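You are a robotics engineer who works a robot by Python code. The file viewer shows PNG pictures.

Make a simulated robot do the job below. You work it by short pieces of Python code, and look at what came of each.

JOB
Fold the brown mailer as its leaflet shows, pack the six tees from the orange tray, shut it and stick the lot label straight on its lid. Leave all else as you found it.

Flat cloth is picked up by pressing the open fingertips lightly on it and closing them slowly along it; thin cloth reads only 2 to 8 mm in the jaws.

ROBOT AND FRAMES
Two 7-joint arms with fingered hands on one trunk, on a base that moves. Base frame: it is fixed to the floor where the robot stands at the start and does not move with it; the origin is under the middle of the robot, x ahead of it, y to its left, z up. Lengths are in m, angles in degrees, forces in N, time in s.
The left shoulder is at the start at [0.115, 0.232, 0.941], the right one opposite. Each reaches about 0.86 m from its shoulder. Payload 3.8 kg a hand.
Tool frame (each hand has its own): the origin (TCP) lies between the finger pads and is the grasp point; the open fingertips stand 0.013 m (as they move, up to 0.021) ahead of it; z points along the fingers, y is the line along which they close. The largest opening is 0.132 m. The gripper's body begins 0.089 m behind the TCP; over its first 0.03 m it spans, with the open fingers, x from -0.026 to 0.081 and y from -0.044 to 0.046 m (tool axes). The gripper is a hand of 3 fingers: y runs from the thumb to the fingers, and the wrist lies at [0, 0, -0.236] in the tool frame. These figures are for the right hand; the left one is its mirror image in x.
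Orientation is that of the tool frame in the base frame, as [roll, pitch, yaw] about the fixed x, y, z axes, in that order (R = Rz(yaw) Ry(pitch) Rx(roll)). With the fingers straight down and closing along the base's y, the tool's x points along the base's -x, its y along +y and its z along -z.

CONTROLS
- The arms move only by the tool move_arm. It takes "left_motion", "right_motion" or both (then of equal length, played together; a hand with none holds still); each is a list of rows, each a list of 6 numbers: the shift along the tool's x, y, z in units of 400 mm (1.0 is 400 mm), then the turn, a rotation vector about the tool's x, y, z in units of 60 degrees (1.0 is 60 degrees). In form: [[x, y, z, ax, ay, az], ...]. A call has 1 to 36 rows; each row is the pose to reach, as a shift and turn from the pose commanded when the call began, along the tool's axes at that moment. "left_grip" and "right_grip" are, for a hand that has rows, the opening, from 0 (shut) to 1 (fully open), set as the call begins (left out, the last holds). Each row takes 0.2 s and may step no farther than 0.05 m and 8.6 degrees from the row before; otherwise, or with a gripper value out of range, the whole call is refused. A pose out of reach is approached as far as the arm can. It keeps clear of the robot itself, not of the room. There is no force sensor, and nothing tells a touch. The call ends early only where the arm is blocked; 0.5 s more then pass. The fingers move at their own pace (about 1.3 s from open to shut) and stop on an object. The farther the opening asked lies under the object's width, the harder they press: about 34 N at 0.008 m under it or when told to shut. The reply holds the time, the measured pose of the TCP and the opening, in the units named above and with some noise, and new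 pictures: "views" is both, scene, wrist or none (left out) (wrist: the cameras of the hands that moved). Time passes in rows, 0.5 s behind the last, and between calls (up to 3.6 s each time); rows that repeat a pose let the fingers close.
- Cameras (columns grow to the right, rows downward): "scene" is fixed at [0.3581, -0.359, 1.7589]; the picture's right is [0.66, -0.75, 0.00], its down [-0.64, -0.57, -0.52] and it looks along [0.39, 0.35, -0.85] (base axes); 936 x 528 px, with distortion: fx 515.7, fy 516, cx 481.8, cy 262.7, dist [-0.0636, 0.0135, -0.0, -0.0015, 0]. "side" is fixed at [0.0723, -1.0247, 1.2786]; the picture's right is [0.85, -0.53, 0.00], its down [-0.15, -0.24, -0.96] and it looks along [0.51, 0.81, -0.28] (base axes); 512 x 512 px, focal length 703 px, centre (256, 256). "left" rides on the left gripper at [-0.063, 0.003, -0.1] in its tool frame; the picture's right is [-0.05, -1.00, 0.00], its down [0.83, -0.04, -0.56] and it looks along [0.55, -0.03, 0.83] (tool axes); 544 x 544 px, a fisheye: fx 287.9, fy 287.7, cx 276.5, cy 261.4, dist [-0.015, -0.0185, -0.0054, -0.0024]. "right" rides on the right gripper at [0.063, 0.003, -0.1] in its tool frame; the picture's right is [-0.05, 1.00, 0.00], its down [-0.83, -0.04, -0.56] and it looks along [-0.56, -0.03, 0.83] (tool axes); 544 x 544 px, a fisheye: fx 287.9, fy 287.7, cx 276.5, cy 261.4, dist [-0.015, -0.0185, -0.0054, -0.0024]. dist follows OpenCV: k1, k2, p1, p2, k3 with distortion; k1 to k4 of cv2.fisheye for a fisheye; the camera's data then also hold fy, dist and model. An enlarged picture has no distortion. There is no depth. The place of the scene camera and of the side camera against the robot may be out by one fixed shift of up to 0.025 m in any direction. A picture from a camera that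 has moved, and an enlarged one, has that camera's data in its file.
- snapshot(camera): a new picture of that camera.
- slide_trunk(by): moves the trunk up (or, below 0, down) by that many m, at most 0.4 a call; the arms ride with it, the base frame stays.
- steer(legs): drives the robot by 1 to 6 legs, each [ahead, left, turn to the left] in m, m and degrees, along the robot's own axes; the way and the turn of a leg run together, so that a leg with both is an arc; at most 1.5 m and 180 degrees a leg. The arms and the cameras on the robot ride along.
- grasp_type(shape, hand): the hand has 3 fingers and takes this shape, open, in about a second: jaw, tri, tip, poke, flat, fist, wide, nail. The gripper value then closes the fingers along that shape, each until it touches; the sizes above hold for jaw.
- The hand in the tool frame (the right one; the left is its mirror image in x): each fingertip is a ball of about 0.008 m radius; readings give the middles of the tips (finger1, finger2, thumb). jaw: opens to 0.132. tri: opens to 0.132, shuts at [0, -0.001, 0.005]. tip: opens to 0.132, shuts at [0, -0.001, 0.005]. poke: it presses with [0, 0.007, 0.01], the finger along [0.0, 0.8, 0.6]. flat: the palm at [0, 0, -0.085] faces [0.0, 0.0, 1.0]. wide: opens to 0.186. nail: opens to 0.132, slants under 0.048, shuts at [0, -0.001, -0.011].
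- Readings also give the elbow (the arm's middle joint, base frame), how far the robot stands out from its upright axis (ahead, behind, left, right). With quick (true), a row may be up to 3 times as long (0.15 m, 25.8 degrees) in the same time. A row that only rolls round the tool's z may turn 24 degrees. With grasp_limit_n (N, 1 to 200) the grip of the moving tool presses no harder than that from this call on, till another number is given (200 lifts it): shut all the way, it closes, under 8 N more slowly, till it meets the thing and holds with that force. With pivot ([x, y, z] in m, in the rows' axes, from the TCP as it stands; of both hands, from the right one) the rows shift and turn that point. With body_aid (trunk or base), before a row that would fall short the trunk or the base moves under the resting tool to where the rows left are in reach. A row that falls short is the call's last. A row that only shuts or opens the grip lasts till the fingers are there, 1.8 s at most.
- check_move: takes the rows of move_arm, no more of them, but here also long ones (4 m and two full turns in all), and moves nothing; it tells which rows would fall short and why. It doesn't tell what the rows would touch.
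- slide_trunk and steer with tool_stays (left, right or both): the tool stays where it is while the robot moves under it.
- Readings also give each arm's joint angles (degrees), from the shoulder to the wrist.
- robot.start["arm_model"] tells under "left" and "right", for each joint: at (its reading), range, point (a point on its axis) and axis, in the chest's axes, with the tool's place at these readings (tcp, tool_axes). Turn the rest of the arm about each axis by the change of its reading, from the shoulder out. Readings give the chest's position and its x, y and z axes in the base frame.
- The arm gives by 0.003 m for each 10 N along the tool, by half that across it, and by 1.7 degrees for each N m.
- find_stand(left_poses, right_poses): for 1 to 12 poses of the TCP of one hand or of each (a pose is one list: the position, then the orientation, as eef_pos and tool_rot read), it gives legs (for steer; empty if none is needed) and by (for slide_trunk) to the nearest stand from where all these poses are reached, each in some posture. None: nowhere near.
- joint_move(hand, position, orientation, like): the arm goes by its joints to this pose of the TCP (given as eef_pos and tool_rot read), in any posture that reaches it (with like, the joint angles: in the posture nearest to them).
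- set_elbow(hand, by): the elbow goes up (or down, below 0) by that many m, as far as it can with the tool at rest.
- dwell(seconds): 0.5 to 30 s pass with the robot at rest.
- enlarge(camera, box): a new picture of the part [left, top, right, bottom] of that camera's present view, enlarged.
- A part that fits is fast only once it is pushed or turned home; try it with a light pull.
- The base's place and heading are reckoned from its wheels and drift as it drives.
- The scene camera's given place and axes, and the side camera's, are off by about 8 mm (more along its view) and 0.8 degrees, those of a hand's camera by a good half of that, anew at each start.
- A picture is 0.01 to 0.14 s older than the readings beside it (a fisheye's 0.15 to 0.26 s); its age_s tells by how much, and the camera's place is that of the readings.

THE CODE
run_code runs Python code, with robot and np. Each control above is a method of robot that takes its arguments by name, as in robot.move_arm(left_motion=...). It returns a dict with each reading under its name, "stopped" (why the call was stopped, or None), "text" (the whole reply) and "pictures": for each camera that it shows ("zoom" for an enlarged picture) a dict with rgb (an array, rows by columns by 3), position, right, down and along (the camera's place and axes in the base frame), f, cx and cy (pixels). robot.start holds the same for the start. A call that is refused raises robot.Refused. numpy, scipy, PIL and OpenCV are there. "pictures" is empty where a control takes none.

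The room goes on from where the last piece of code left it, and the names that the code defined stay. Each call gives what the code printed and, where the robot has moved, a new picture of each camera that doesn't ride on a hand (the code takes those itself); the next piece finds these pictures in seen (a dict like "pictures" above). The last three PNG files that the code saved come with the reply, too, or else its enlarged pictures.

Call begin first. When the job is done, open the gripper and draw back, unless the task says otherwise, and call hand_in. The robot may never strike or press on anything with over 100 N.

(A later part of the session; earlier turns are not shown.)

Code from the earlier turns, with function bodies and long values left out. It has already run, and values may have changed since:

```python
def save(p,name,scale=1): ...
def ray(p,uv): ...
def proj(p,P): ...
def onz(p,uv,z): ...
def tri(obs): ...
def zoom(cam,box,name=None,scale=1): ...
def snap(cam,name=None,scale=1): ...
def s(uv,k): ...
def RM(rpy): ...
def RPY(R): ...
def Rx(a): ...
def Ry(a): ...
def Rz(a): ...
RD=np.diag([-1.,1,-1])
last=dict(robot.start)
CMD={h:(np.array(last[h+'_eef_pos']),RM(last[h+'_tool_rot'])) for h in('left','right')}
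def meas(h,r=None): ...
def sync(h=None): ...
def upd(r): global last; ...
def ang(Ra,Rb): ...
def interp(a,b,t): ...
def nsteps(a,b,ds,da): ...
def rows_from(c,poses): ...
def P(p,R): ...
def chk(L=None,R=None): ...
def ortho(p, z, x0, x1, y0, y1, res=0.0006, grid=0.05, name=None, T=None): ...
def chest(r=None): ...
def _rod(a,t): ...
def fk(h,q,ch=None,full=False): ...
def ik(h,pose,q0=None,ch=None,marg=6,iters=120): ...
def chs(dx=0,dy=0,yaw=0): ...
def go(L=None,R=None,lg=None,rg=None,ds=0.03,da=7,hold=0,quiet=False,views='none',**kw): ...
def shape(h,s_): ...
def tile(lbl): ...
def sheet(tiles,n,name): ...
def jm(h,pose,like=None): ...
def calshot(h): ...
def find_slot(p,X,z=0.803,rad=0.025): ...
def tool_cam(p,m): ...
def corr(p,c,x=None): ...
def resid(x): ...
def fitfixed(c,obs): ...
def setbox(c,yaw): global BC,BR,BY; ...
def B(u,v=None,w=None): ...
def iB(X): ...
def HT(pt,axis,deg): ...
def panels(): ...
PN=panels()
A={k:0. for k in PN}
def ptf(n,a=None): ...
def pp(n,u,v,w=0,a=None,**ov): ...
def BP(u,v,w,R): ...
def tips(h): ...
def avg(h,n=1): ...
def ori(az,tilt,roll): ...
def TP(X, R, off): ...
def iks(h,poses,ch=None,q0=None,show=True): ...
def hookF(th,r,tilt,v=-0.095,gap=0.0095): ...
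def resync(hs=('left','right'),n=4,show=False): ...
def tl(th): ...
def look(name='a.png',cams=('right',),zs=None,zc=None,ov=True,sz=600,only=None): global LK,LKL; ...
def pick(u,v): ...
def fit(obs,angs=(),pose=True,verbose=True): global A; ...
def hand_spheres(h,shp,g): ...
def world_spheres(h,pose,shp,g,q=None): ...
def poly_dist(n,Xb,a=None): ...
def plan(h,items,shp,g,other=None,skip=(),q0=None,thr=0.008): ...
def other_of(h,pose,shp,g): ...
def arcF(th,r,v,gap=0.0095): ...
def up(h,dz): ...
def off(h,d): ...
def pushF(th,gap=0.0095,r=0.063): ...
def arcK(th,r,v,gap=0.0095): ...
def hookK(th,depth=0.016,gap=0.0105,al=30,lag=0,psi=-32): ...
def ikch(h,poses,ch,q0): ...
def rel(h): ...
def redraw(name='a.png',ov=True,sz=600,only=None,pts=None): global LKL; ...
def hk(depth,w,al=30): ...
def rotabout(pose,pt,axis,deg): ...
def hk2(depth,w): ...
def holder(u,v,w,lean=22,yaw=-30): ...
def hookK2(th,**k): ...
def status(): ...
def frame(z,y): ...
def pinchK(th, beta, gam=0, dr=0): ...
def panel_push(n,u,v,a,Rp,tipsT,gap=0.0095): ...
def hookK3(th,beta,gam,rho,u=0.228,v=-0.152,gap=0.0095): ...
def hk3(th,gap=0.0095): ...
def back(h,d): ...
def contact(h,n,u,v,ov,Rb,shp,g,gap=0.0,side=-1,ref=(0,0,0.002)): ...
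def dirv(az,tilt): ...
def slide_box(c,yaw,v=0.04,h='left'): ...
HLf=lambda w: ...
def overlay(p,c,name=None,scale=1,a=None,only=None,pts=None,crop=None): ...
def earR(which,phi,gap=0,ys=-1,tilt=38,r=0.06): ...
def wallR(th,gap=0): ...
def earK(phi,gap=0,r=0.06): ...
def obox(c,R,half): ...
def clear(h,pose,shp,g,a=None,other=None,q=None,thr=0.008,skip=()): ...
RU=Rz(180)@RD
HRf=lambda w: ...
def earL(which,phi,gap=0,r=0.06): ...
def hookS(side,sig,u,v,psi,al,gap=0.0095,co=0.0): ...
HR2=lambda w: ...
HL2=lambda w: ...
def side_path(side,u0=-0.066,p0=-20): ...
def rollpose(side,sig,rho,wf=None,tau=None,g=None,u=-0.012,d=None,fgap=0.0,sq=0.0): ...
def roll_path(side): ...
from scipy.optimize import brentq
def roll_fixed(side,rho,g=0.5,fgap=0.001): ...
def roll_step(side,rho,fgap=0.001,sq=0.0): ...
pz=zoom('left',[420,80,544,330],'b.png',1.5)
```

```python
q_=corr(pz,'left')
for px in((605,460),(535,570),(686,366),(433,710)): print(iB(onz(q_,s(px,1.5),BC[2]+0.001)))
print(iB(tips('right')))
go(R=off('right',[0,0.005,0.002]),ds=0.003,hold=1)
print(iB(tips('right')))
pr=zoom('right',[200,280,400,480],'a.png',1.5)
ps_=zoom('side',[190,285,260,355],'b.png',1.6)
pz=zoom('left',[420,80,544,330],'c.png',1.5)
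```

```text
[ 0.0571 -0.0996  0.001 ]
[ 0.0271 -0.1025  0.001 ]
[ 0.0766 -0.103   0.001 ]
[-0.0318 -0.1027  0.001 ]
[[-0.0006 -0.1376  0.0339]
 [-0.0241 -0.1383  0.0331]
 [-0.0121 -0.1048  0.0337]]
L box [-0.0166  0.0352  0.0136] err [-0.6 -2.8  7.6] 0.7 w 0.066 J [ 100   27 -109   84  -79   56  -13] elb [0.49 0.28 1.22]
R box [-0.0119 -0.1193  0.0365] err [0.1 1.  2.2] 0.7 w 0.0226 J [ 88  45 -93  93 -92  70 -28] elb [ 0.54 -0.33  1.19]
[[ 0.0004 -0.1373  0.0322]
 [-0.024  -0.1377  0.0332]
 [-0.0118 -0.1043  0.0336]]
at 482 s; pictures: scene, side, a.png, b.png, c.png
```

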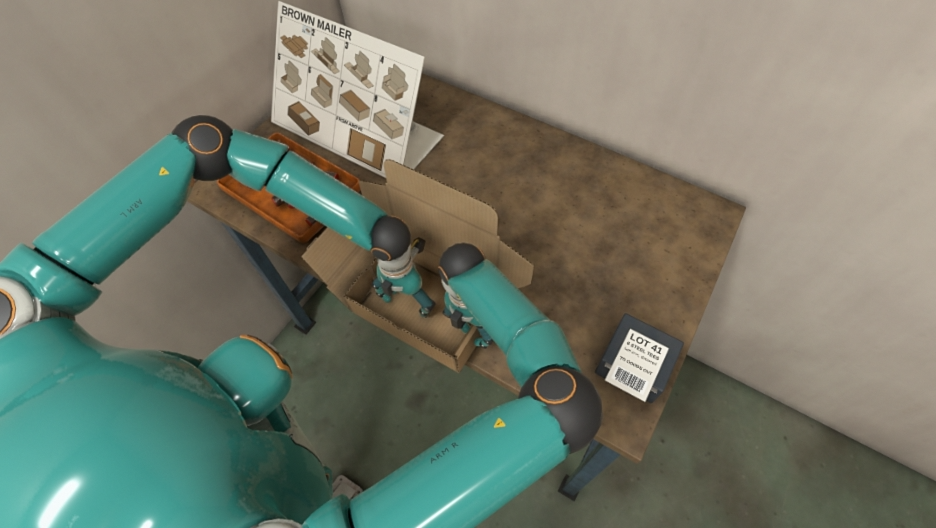

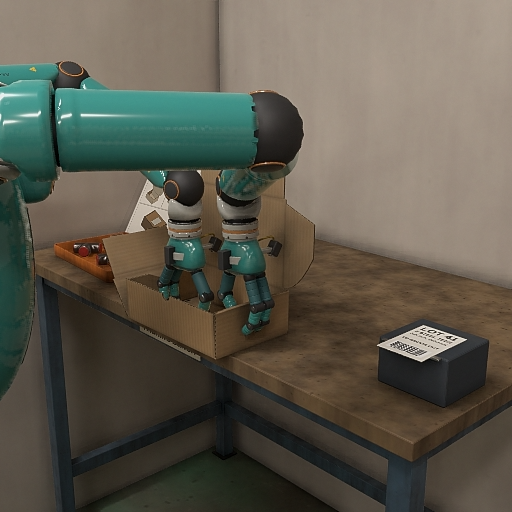

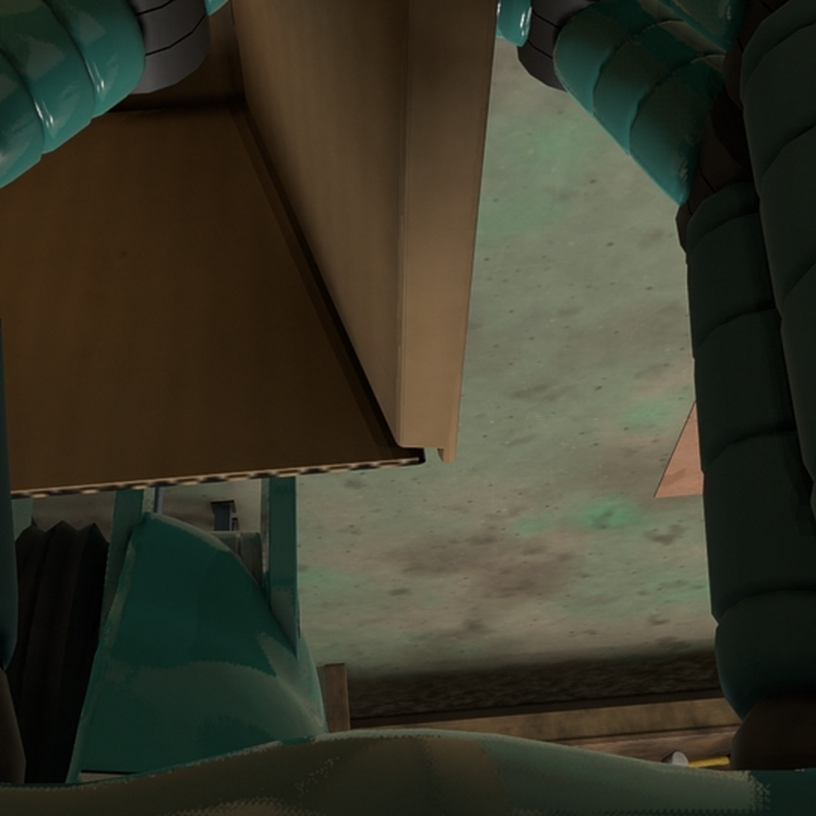

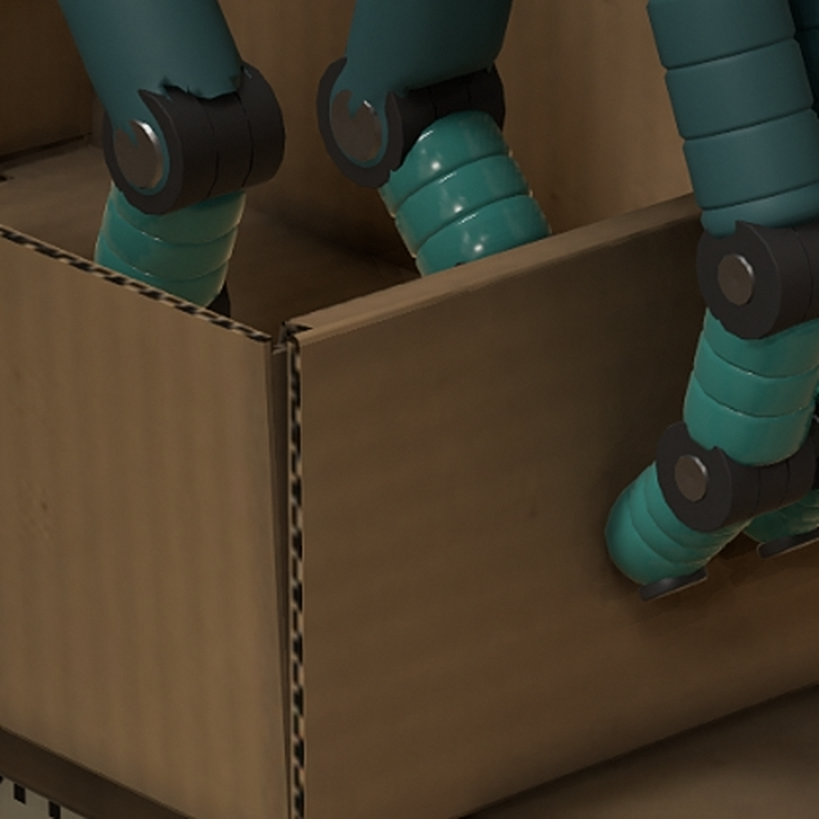

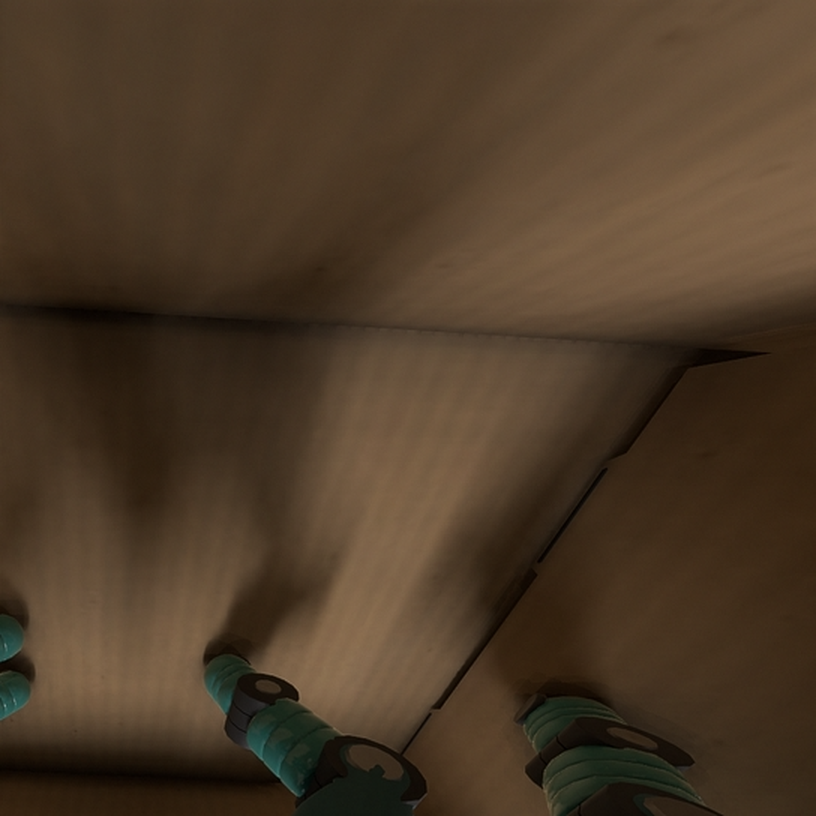

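```python
import inspect,time
status()
print(A,BC,BY)
```

```text
L box [-0.0166  0.0352  0.0136] err [-0.6 -2.8  7.6] 0.7 w 0.066 J [ 100   27 -109   84  -79   56  -13] elb [0.49 0.28 1.22]
R box [-0.0119 -0.1193  0.0365] err [0.1 1.  2.2] 0.7 w 0.0226 J [ 88  45 -93  93 -92  70 -28] elb [ 0.54 -0.33  1.19]
{'base': 0.0, 'F': np.float64(88.57812007248255), 'K': np.float64(87.47478284214927), 'lid': 0.5, 'tuck': 0.0, 'eFL': 84, 'eKL': 85, 'SL': np.float64(54.18888267834292), 'TL': 1, 'IL': 1, 'DL': 0.0, 'eFR': 90, 'eKR': 90, 'SR': 90, 'TR': 90, 'IR': 90, 'DR': 1} [0.6442 0.0318 0.8035] 10.06438011883573
at 482 s; pictures: none, as the robot has not moved
```

```python
print(PN.keys())
for k in ['IR','TR','SR','eFR','eKR','base']: print(k,PN[k])
look('a.png',cams=('left','right'),zs=[230,200,430,400],zc=[350,190,500,340],ov=False,sz=800)
```

```text
dict_keys(['base', 'F', 'K', 'lid', 'tuck', 'eFL', 'eKL', 'SL', 'TL', 'IL', 'DL', 'eFR', 'eKR', 'SR', 'TR', 'IR', 'DR'])
IR ('TR', (0, -0.2135, -0.0015), (-1, 0, 0), [(-0.079, -0.2135), (0.079, -0.2135), (0.076, -0.289), (0.059, -0.289), (0.057, -0.292), (0.03, -0.292), (0.028, -0.289), (-0.028, -0.289), (-0.03, -0.292), (-0.057, -0.292), (-0.059, -0.289), (-0.076, -0.289)])
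TR ('SR', (0, -0.207, -0.0015), (-1, 0, 0), [(-0.079, -0.207), (0.079, -0.207), (0.079, -0.2135), (-0.079, -0.2135)])
SR ('base', (0, -0.128, -0.0015), (-1, 0, 0), [(-0.083, -0.128), (0.083, -0.128), (0.083, -0.207), (-0.083, -0.207)])
eFR ('F', (0, -0.125, -0.0015), (-1, 0, 0), [(-0.085, -0.125), (-0.085, -0.2), (-0.088, -0.202), (-0.142, -0.202), (-0.154, -0.178), (-0.158, -0.125)])
eKR ('K', (0, -0.125, -0.0015), (-1, 0, 0), [(0.085, -0.125), (0.085, -0.2), (0.088, -0.202), (0.142, -0.202), (0.154, -0.178), (0.158, -0.125)])
base (None, None, None, [(-0.081, -0.128), (0.081, -0.128), (0.081, 0.128), (-0.081, 0.128)])
at 482 s; pictures: a.png
```

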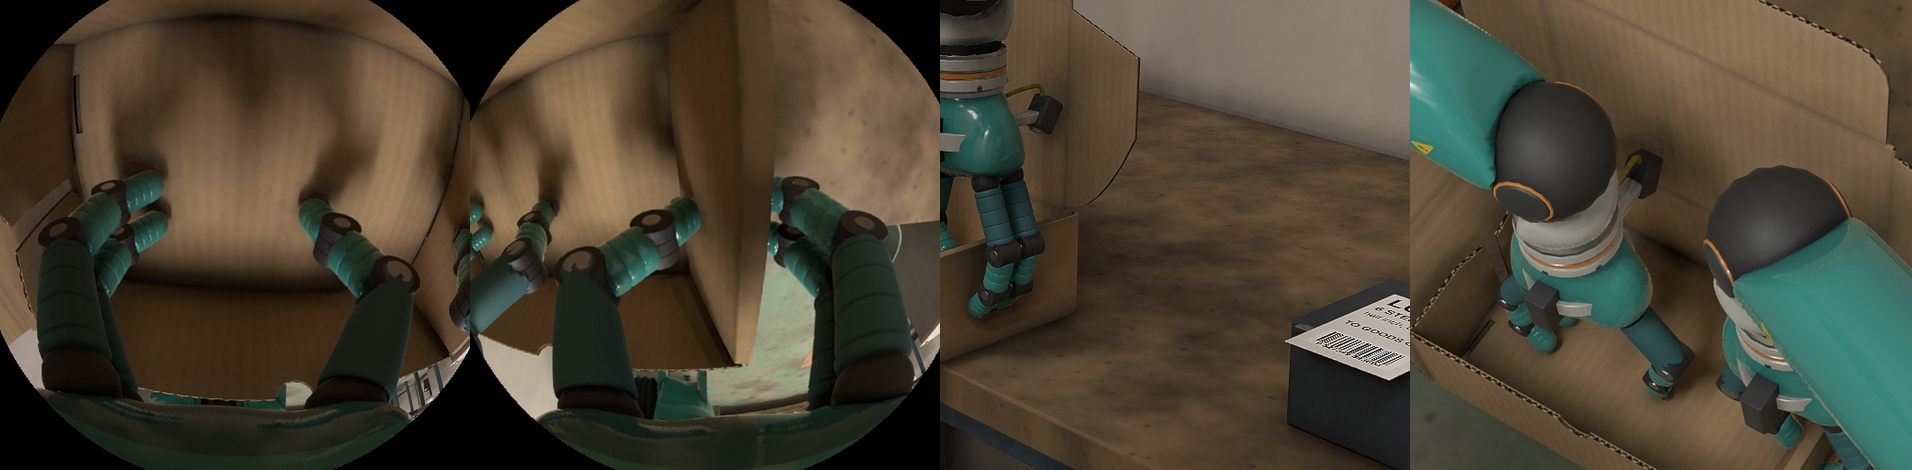

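```python
p1=zoom('left',[400,100,544,330]); p2=zoom('right',[150,0,400,250]); p3=zoom('right',[180,250,400,470])
from PIL import Image
def cat(ps,name,h=700):
    T=[Image.fromarray(p['rgb']) for p in ps]; T=[t.resize((int(t.width*h/t.height),h)) for t in T]
    W=sum(t.width for t in T); S=Image.new('RGB',(W,h)); x=0
    for t in T: S.paste(t,(x,0)); x+=t.width
    if W>1990: S=S.resize((1990,int(h*1990/W)))
    S=Image.fromarray((255*(np.asarray(S)/255.)**0.65).astype(np.uint8)); S.save(name)
cat([p1,p2,p3],'a.png')
```

```text
at 482 s; pictures: a.png
```

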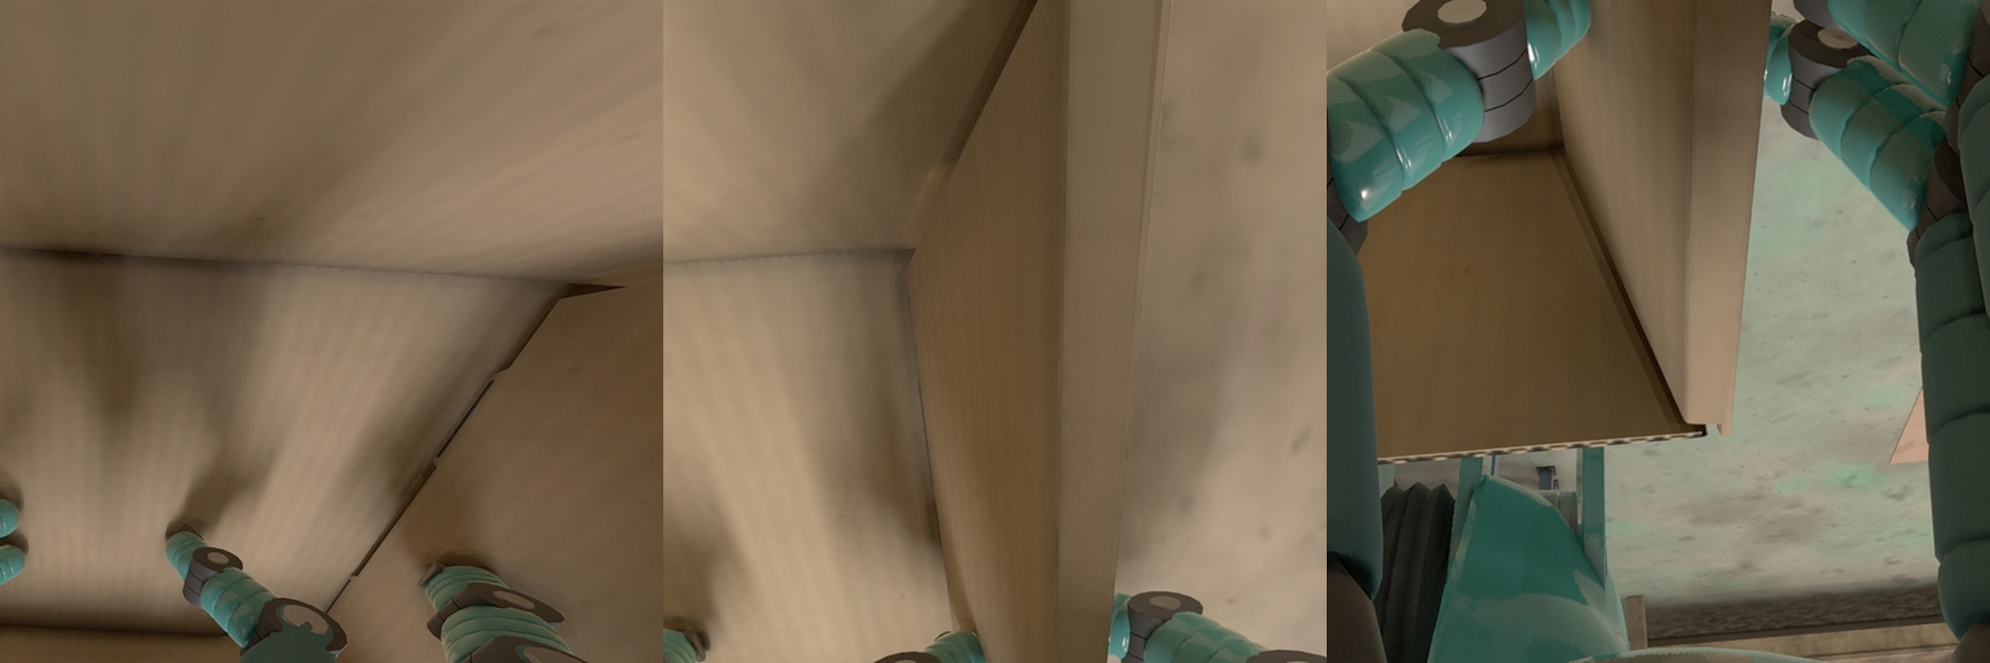

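```python
print(np.round(rel('right')[0],4),np.round(rel('right')[1],2)); print([np.round(iB(t),4) for t in tips('right')]); print([np.round(iB(t),4) for t in tips('left')])
S_,N_=hand_spheres('right','jaw',0.15)
for s_,n_ in zip(S_,N_): print(n_,np.round(s_,3))
```

```text
[-0.012  -0.1203  0.0343] [[ 1.    0.    0.  ]
 [-0.   -1.   -0.06]
 [-0.    0.06 -1.  ]]
[array([ 0.0004, -0.1373,  0.0322]), array([-0.024 , -0.1377,  0.0332]), array([-0.0118, -0.1043,  0.0336])]
[array([-0.0043,  0.0761,  0.009 ]), array([-0.0283,  0.0765,  0.0093]), array([-0.0167, -0.0071,  0.0091])]
f+0 [ 0.012  0.035 -0.087  0.011]
f+0 [ 0.012  0.039 -0.075  0.01 ]
f+0 [ 0.012  0.042 -0.063  0.01 ]
f+0 [ 0.012  0.046 -0.051  0.011]
f+1 [ 0.012  0.049 -0.039  0.012]
f+1 [ 0.012  0.046 -0.031  0.011]
f+1 [ 0.012  0.042 -0.024  0.01 ]
f+1 [ 0.012  0.038 -0.016  0.01 ]
f+2 [ 0.012  0.035 -0.008  0.01 ]
f+2 [ 0.012  0.03  -0.005  0.009]
f+2 [ 0.012  0.026 -0.002  0.008]
f+2 [0.012 0.021 0.002 0.008]
f+tip [0.012 0.017 0.005 0.008]
f-0 [-0.012  0.035 -0.087  0.011]
f-0 [-0.012  0.039 -0.075  0.01 ]
f-0 [-0.012  0.042 -0.063  0.01 ]
f-0 [-0.012  0.046 -0.051  0.011]
f-1 [-0.012  0.049 -0.039  0.012]
f-1 [-0.012  0.046 -0.031  0.011]
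f-1 [-0.012  0.042 -0.024  0.01 ]
f-1 [-0.012  0.038 -0.016  0.01 ]
f-2 [-0.012  0.035 -0.008  0.01 ]
f-2 [-0.012  0.03  -0.005  0.009]
f-2 [-0.012  0.026 -0.002  0.008]
f-2 [-0.012  0.021  0.002  0.008]
f-tip [-0.012  0.017  0.005  0.008]
th0 [ 0.    -0.03  -0.087  0.012]
th0 [ 0.    -0.034 -0.076  0.012]
th0 [ 0.    -0.039 -0.064  0.012]
th0 [ 0.    -0.043 -0.053  0.012]
th1 [ 0.    -0.048 -0.041  0.013]
th1 [ 0.    -0.043 -0.035  0.011]
th1 [ 0.    -0.037 -0.028  0.011]
th1 [ 0.    -0.032 -0.021  0.01 ]
th2 [ 0.    -0.027 -0.014  0.01 ]
th2 [ 0.    -0.025 -0.01   0.009]
th2 [ 0.    -0.023 -0.005  0.008]
th2 [ 0.    -0.02  -0.     0.008]
thtip [ 0.    -0.018  0.004  0.008]
body [ 0.    -0.019 -0.108  0.028]
body [ 0.    -0.019 -0.125  0.028]
body [ 0.     0.    -0.108  0.028]
body [ 0.     0.    -0.125  0.028]
body [ 0.     0.019 -0.108  0.028]
body [ 0.     0.019 -0.125  0.028]
wrist [ 0.     0.    -0.15   0.036]
wrist [ 0.     0.    -0.175  0.036]
wrist [ 0.     0.    -0.2    0.036]
wrist [ 0.     0.    -0.236  0.047]
cam [ 0.066  0.    -0.112  0.019]
cam [ 0.045  0.    -0.115  0.01 ]
blk [-0.03  -0.012 -0.11   0.014]
blk [-0.03  -0.012 -0.125  0.014]
blk [-0.03   0.012 -0.11   0.014]
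blk [-0.03   0.012 -0.125  0.014]
at 482 s; pictures: none, as the robot has not moved
```

```python
def rep(h,t=''):
    print(t,'w',last[h+'_width'],'err',np.round(BR.T@(meas(h)[0]-CMD[h][0])*1000,1),'%.1f'%ang(meas(h)[1],CMD[h][1]),[np.round(iB(x),4).tolist() for x in tips(h)])
for i in range(3):
    go(R=off('right',[0,0.002,0]),quiet=True); rep('right')
status()
look('a.png',cams=('left','right'),zs=[230,200,430,400],ov=False,sz=650)
```

```text
w 0.0226 err [-0.  -0.9  2.2] 0.6 [[0.0003, -0.1373, 0.0322], [-0.0241, -0.1376, 0.0333], [-0.0119, -0.1042, 0.0336]]
 w 0.0213 err [ 0.6 -2.3  2.3] 0.5 [[0.0009, -0.1367, 0.0324], [-0.0231, -0.1368, 0.0322], [-0.0118, -0.1046, 0.033]]
 w 0.021 err [ 0.6 -4.   2.2] 0.5 [[0.0009, -0.1363, 0.0323], [-0.0231, -0.1365, 0.0322], [-0.0118, -0.1043, 0.0328]]
L box [-0.0166  0.035   0.0132] err [-0.6 -3.   7.2] 0.6 w 0.0661 J [ 100   27 -109   84  -79   56  -13] elb [0.49 0.28 1.22]
R box [-0.0114 -0.1183  0.0365] err [ 0.6 -4.   2.2] 0.5 w 0.021 J [ 88  45 -93  93 -92  70 -28] elb [ 0.54 -0.33  1.19]
at 484 s; pictures: scene, side, a.png
```

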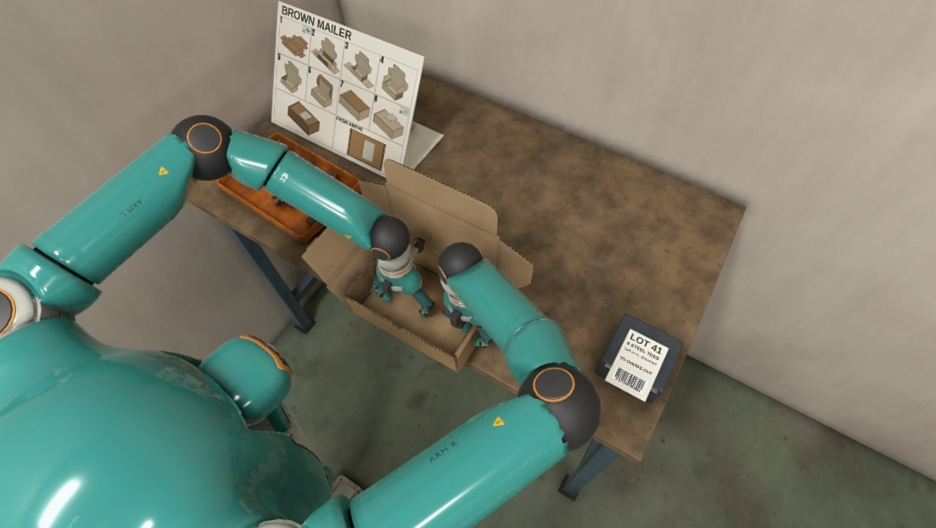

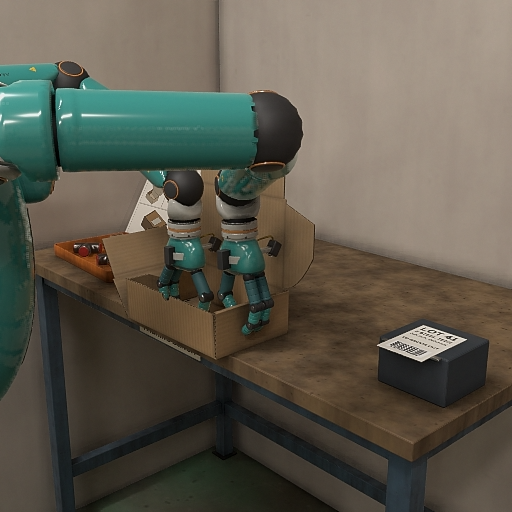

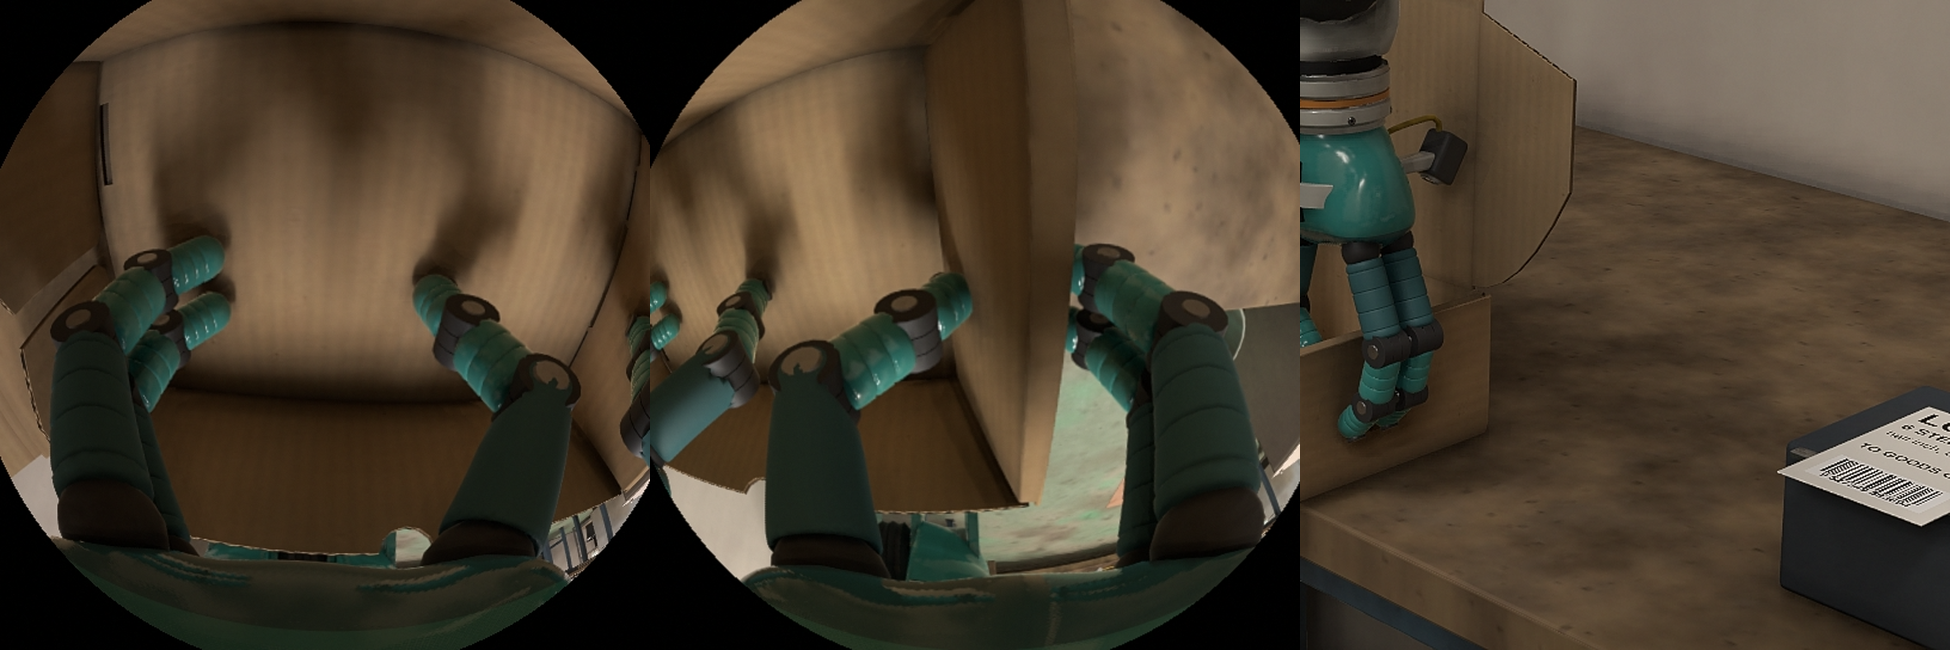

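```python
def pinchpose(side,vf,wt,tilt,g,u=-0.012):
    # thumb tip centre at height wt, finger tip centre at |v|=vf ; tilt: body toward the box centre
    sg=1 if side=='L' else -1; t=np.radians(tilt); D=0.017+0.132*g
    yv=np.array([0,sg*np.cos(t),np.sin(t)]); z=np.array([0,sg*np.sin(t),-np.cos(t)])
    Pf=np.array([u,sg*vf,wt+D*np.sin(t)])
    return TP(Pf,frame(z,yv),[0,D/2-0.0005,0.005])
A.update(TR=84,IR=84)
oth=other_of('left',CMD['left'],'jaw',0.5)
for tl in (4,8,12,15):
    ps=pinchpose('R',0.137,0.0125,tl,0.17); print(tl,np.round(iB(ps[0]),4),clear('right',ps,'jaw',0.17,A,oth,ik('right',ps)[0]))
```

```text
4 [-0.012  -0.1175  0.0189] ['base/thtip 6', 'eFR/f-tip 1', 'eKR/f+tip 2', 'SR/f+tip -2', 'IR/thtip -1', 'OTHER th1/th1 21']
8 [-0.012  -0.1173  0.0203] ['base/thtip 6', 'eFR/f-tip 1', 'eKR/f+tip 2', 'SR/f-tip -2', 'IR/thtip -1', 'OTHER th1/th1 18']
12 [-0.012  -0.1172  0.0216] ['base/thtip 6', 'eFR/f-tip 1', 'eKR/f+tip 2', 'SR/f+tip -2', 'IR/thtip -1', 'OTHER wrist/wrist 13']
15 [-0.012  -0.1171  0.0226] ['base/thtip 6', 'eFR/f-tip 1', 'eKR/f+tip 2', 'SR/f+tip -2', 'IR/thtip -1', 'OTHER wrist/wrist 1']
at 484 s; pictures: none, as the robot has not moved
```

```python
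go(R=off('right',[0,-0.003,0]),quiet=True)
go(rg=0.17,quiet=True); rep('right','eased')
go(R=pinchpose('R',0.138,0.0125,10,0.17),ds=0.006,da=3,quiet=True); rep('right','low')
go(R=pinchpose('R',0.138,0.0125,10,0.10),rg=0.10,quiet=True,hold=1); rep('right','sq1')
go(R=pinchpose('R',0.138,0.0125,10,0.06),rg=0.03,quiet=True,hold=1); rep('right','sq2')
status()
look('a.png',cams=('left','right'),zs=[150,220,350,420],ov=False,sz=650)
```

```text
eased w 0.0238 err [1.2 1.3 1.8] 0.4 [[0.0014, -0.1369, 0.0319], [-0.0232, -0.138, 0.0323], [-0.0115, -0.1005, 0.0336]]
low w 0.0239 err [1.  2.4 8.3] 0.2 [[0.0011, -0.1372, 0.0275], [-0.0235, -0.138, 0.028], [-0.0116, -0.1007, 0.0249]]
sq1 w 0.0187 err [1.  0.6 4.6] 0.3 [[0.0013, -0.1352, 0.0239], [-0.0227, -0.1362, 0.0243], [-0.0114, -0.1159, 0.0241]]
sq2 w 0.0164 err [1.1 2.7 5.5] 0.1 [[0.0014, -0.1357, 0.0244], [-0.0235, -0.1363, 0.0245], [-0.0111, -0.1147, 0.0242]]
L box [-0.0174  0.0371  0.0122] err [-1.4 -0.9  6.2] 0.5 w 0.0657 J [ 101   27 -109   84  -79   56  -13] elb [0.5  0.28 1.22]
R box [-0.0109 -0.1226  0.0252] err [1.1 2.7 5.5] 0.1 w 0.0164 J [ 90  41 -97  90 -94  74 -25] elb [ 0.55 -0.3   1.19]
at 488 s; pictures: scene, side, a.png
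```

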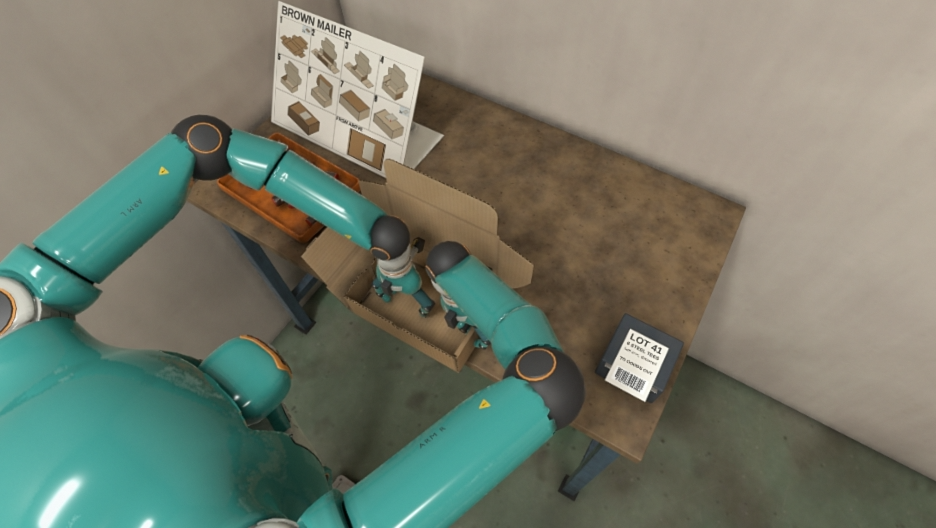

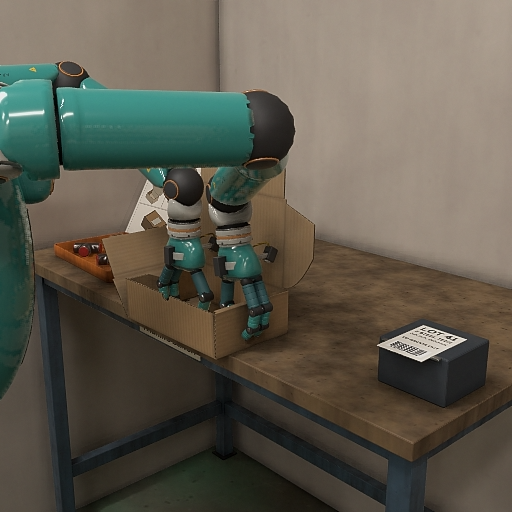

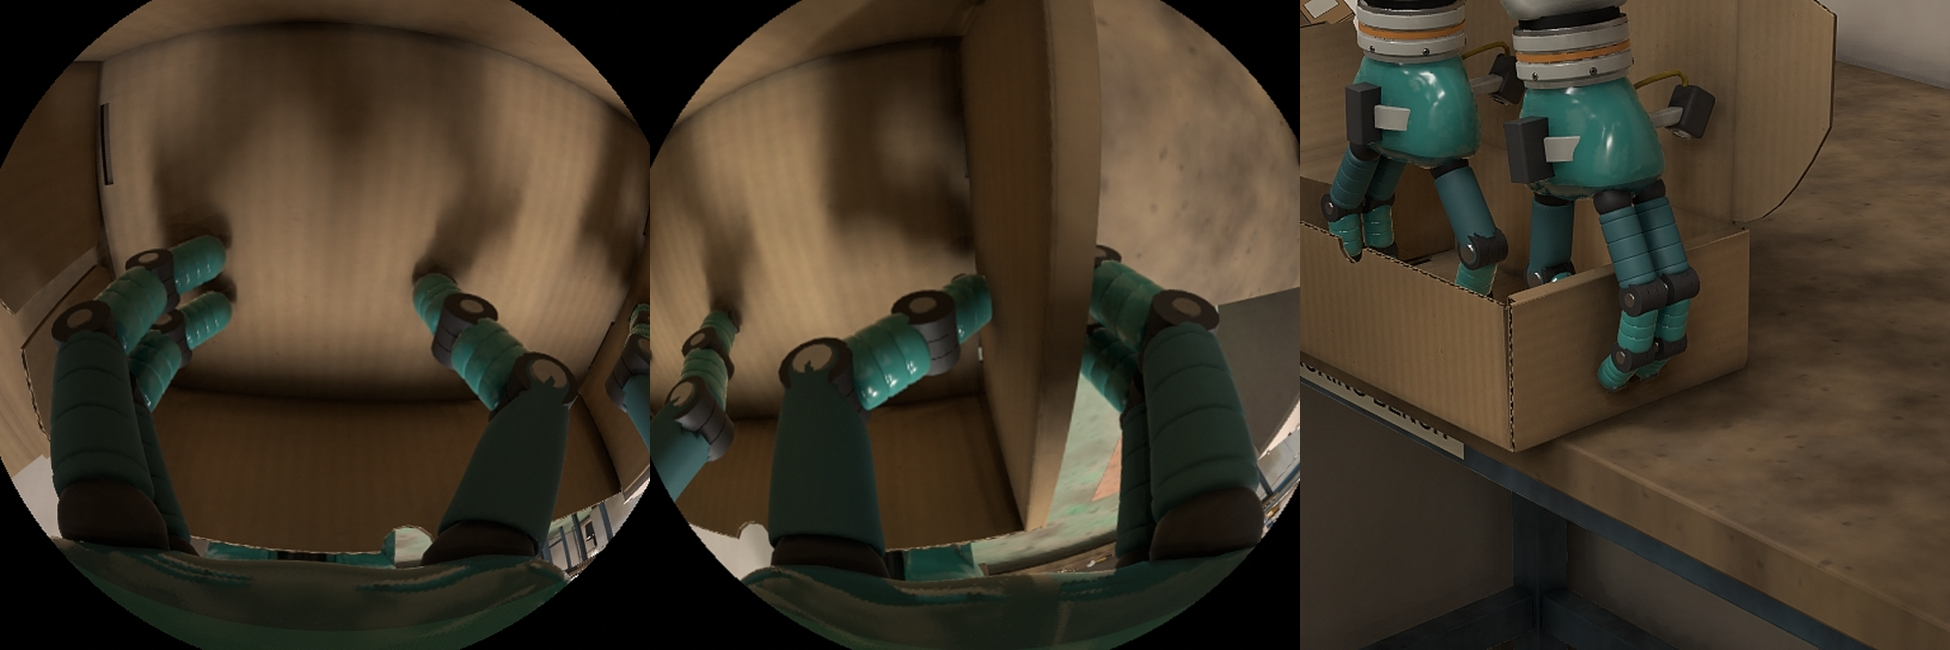

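```python
go(R=BP(-0.012,-0.1245,0.025,rel('right')[1]),quiet=True,hold=1); rep('right')
go(rg=0.3,quiet=True,hold=1); rep('right','open')
go(R=BP(-0.012,-0.1245,0.04,RU),rg=0.45,quiet=True,hold=1); rep('right','open')
go(R=BP(-0.012,-0.1245,0.12,RU),quiet=False,hold=1)
A.update(SR=90,TR=90,IR=90,eFR=90,eKR=90,F=90,K=90)
look('a.png',cams=('left','right'),zs=[150,220,350,420],ov=False,sz=650)
```

```text
w 0.0161 err [1.7 2.  0.6] 0.0 [[0.002, -0.1356, 0.0248], [-0.0229, -0.1362, 0.025], [-0.0103, -0.1164, 0.0242]]
open w 0.0404 err [ 1.6  0.2 -0.4] 0.1 [[0.0015, -0.1518, 0.0239], [-0.0221, -0.1519, 0.0246], [-0.0102, -0.096, 0.0161]]
open w 0.059 err [ 1.1 -0.4  2.1] 0.2 [[0.0012, -0.1616, 0.0378], [-0.0222, -0.1617, 0.0376], [-0.011, -0.0856, 0.0372]]
L box [-0.0173  0.037   0.0123] err [-1.3 -1.   6.3] 0.7 w 0.0658 J [ 100   27 -109   84  -79   56  -13] elb [0.49 0.28 1.22]
R box [-0.0103 -0.1252  0.1206] err [ 1.7 -0.7  0.6] 0.2 w 0.0588 J [ 95  52 -90  98 -84  74 -31] elb [ 0.53 -0.35  1.24]
at 493 s; pictures: scene, side, a.png
```

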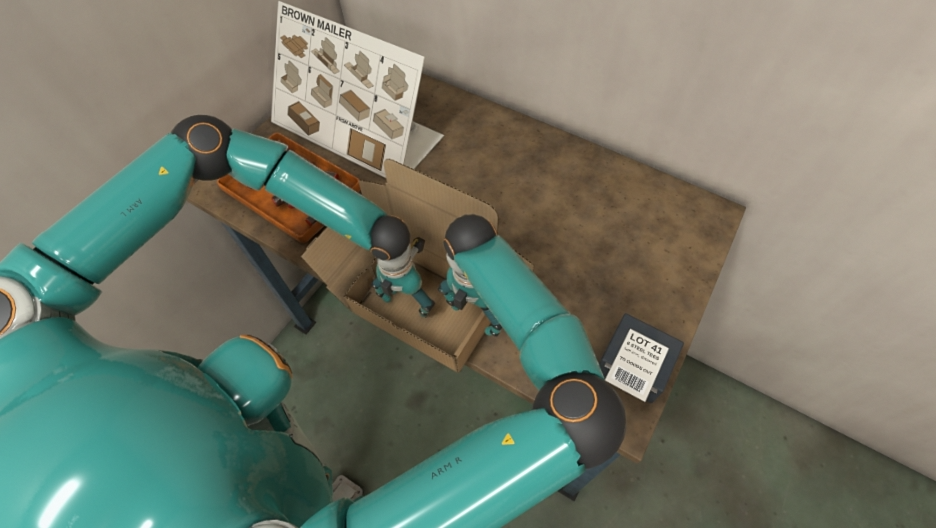

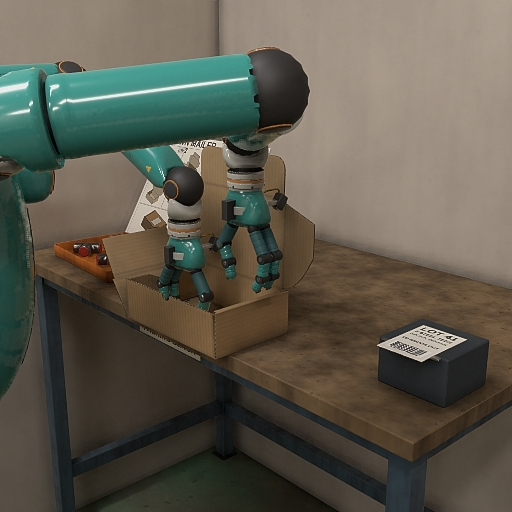

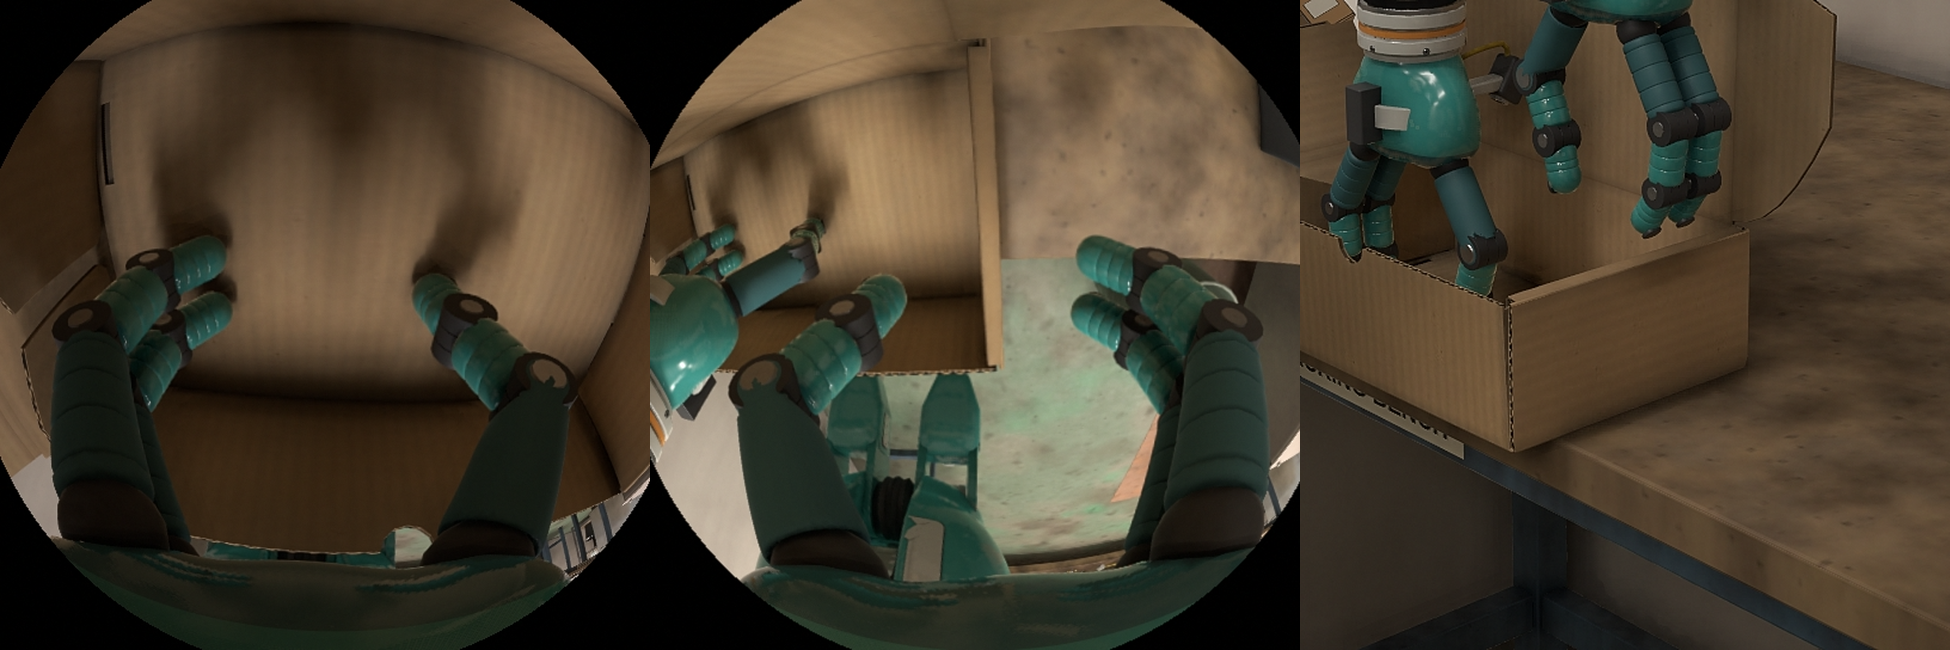

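```python
go(L=HL2(0.03),quiet=True); go(L=HL2(0.14),R=BP(-0.012,-0.1245,0.14,RU),rg=0.5,quiet=True)
go(L=BP(-0.016,0.13,0.22,RD),quiet=True); resync(('left','right'),2)
look('a.png',cams=('left','right'),zs=[80,150,330,400],ov=True,sz=650)
oth=other_of('right',HR2(0.012),'jaw',0.5)
rp=roll_path('L')
print(np.round(iB(rp[0][0][0]),3),np.round(BR.T@rp[0][0][1],2))
plan('left',[(p_,ov) for p_,g_,ov in rp],'jaw',0.5,other=oth)
```

```text
resync left [ 1.2 -2.5 -0.1] 0.46
resync right [ 0.7 -0.5 -0.5] 0.25
[-0.012  0.25   0.085] [[-1.    0.   -0.  ]
 [ 0.    0.67 -0.74]
 [ 0.   -0.74 -0.67]]
{'SL': 52, 'TL': 4.0, 'IL': 4.0} [ 56  78 -69  95 -42  50 -85]  m47 ['IL/th2 0', 'TRAY/f-1 15']
{'SL': 60, 'TL': 4.5, 'IL': 4.5} [ 50  75 -58  95 -45  52 -82]  m47 ['IL/thtip 1', 'TRAY/f-1 28']
{'SL': 70, 'TL': 5.0, 'IL': 5.0} [ 46  72 -53  96 -46  52 -80]  m46 ['IL/thtip 1']
{'SL': 80, 'TL': 6.0, 'IL': 6.0} [ 45  68 -50  97 -48  51 -78]  m45 ['IL/thtip 1']
{'SL': 89, 'TL': 7.5, 'IL': 7.5} [ 45  65 -50  98 -51  49 -74]  m45 ['IL/thtip 0']
{'SL': 90, 'TL': 11.0, 'IL': 11.0} [ 46  64 -51  98 -52  48 -73]  m44 ['IL/thtip 0']
{'SL': 90, 'TL': 15.0, 'IL': 15.0} [ 48  63 -52  99 -54  47 -71]  m44 ['eFL/f+tip 5', 'SL/f+tip 8', 'IL/thtip 0']
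{'SL': 90, 'TL': 20.0, 'IL': 20.0} [ 51  63 -55 100 -58  46 -66]  m43 ['eFL/f+tip -2', 'eKL/f-tip 3', 'SL/f+tip 1', 'TL/f+tip 6', 'IL/thtip -0']
{'SL': 90, 'TL': 25.0, 'IL': 25.0} [ 55  63 -59 101 -63  45 -59]  m41 ['eFL/f+tip -5', 'eKL/f-tip 0', 'SL/f+tip -2', 'TL/f+tip 6', 'IL/thtip -0']
{'SL': 90, 'TL': 30.0, 'IL': 30.0} [ 59  63 -63 102 -68  45 -53]  m40 ['eFL/f+tip -8', 'eKL/f-tip -3', 'SL/f+tip -5', 'IL/thtip -0', 'DL/cam 6']
{'SL': 90, 'TL': 35.0, 'IL': 35.0} [ 63  62 -66 103 -73  46 -47]  m40 ['eFL/f+tip -8', 'eKL/f-tip -4', 'SL/f+tip -7', 'IL/thtip -0', 'DL/cam 6', 'OTHER thtip/th0 55']
{'SL': 90, 'TL': 40.0, 'IL': 40.0} [ 66  61 -69 103 -78  48 -41]  m40 ['eFL/f+tip -8', 'eKL/f-tip -4', 'SL/f+tip -7', 'IL/thtip -1', 'DL/cam 6', 'OTHER thtip/th1 46']
{'SL': 90, 'TL': 45.0, 'IL': 45.0} [ 69  59 -72 103 -83  51 -35]  m40 ['eFL/f+tip -8', 'eKL/f-tip -4', 'SL/f+tip -6', 'IL/thtip -1', 'DL/cam 6', 'OTHER thtip/th1 37']
at 498 s; pictures: scene, side, a.png
```

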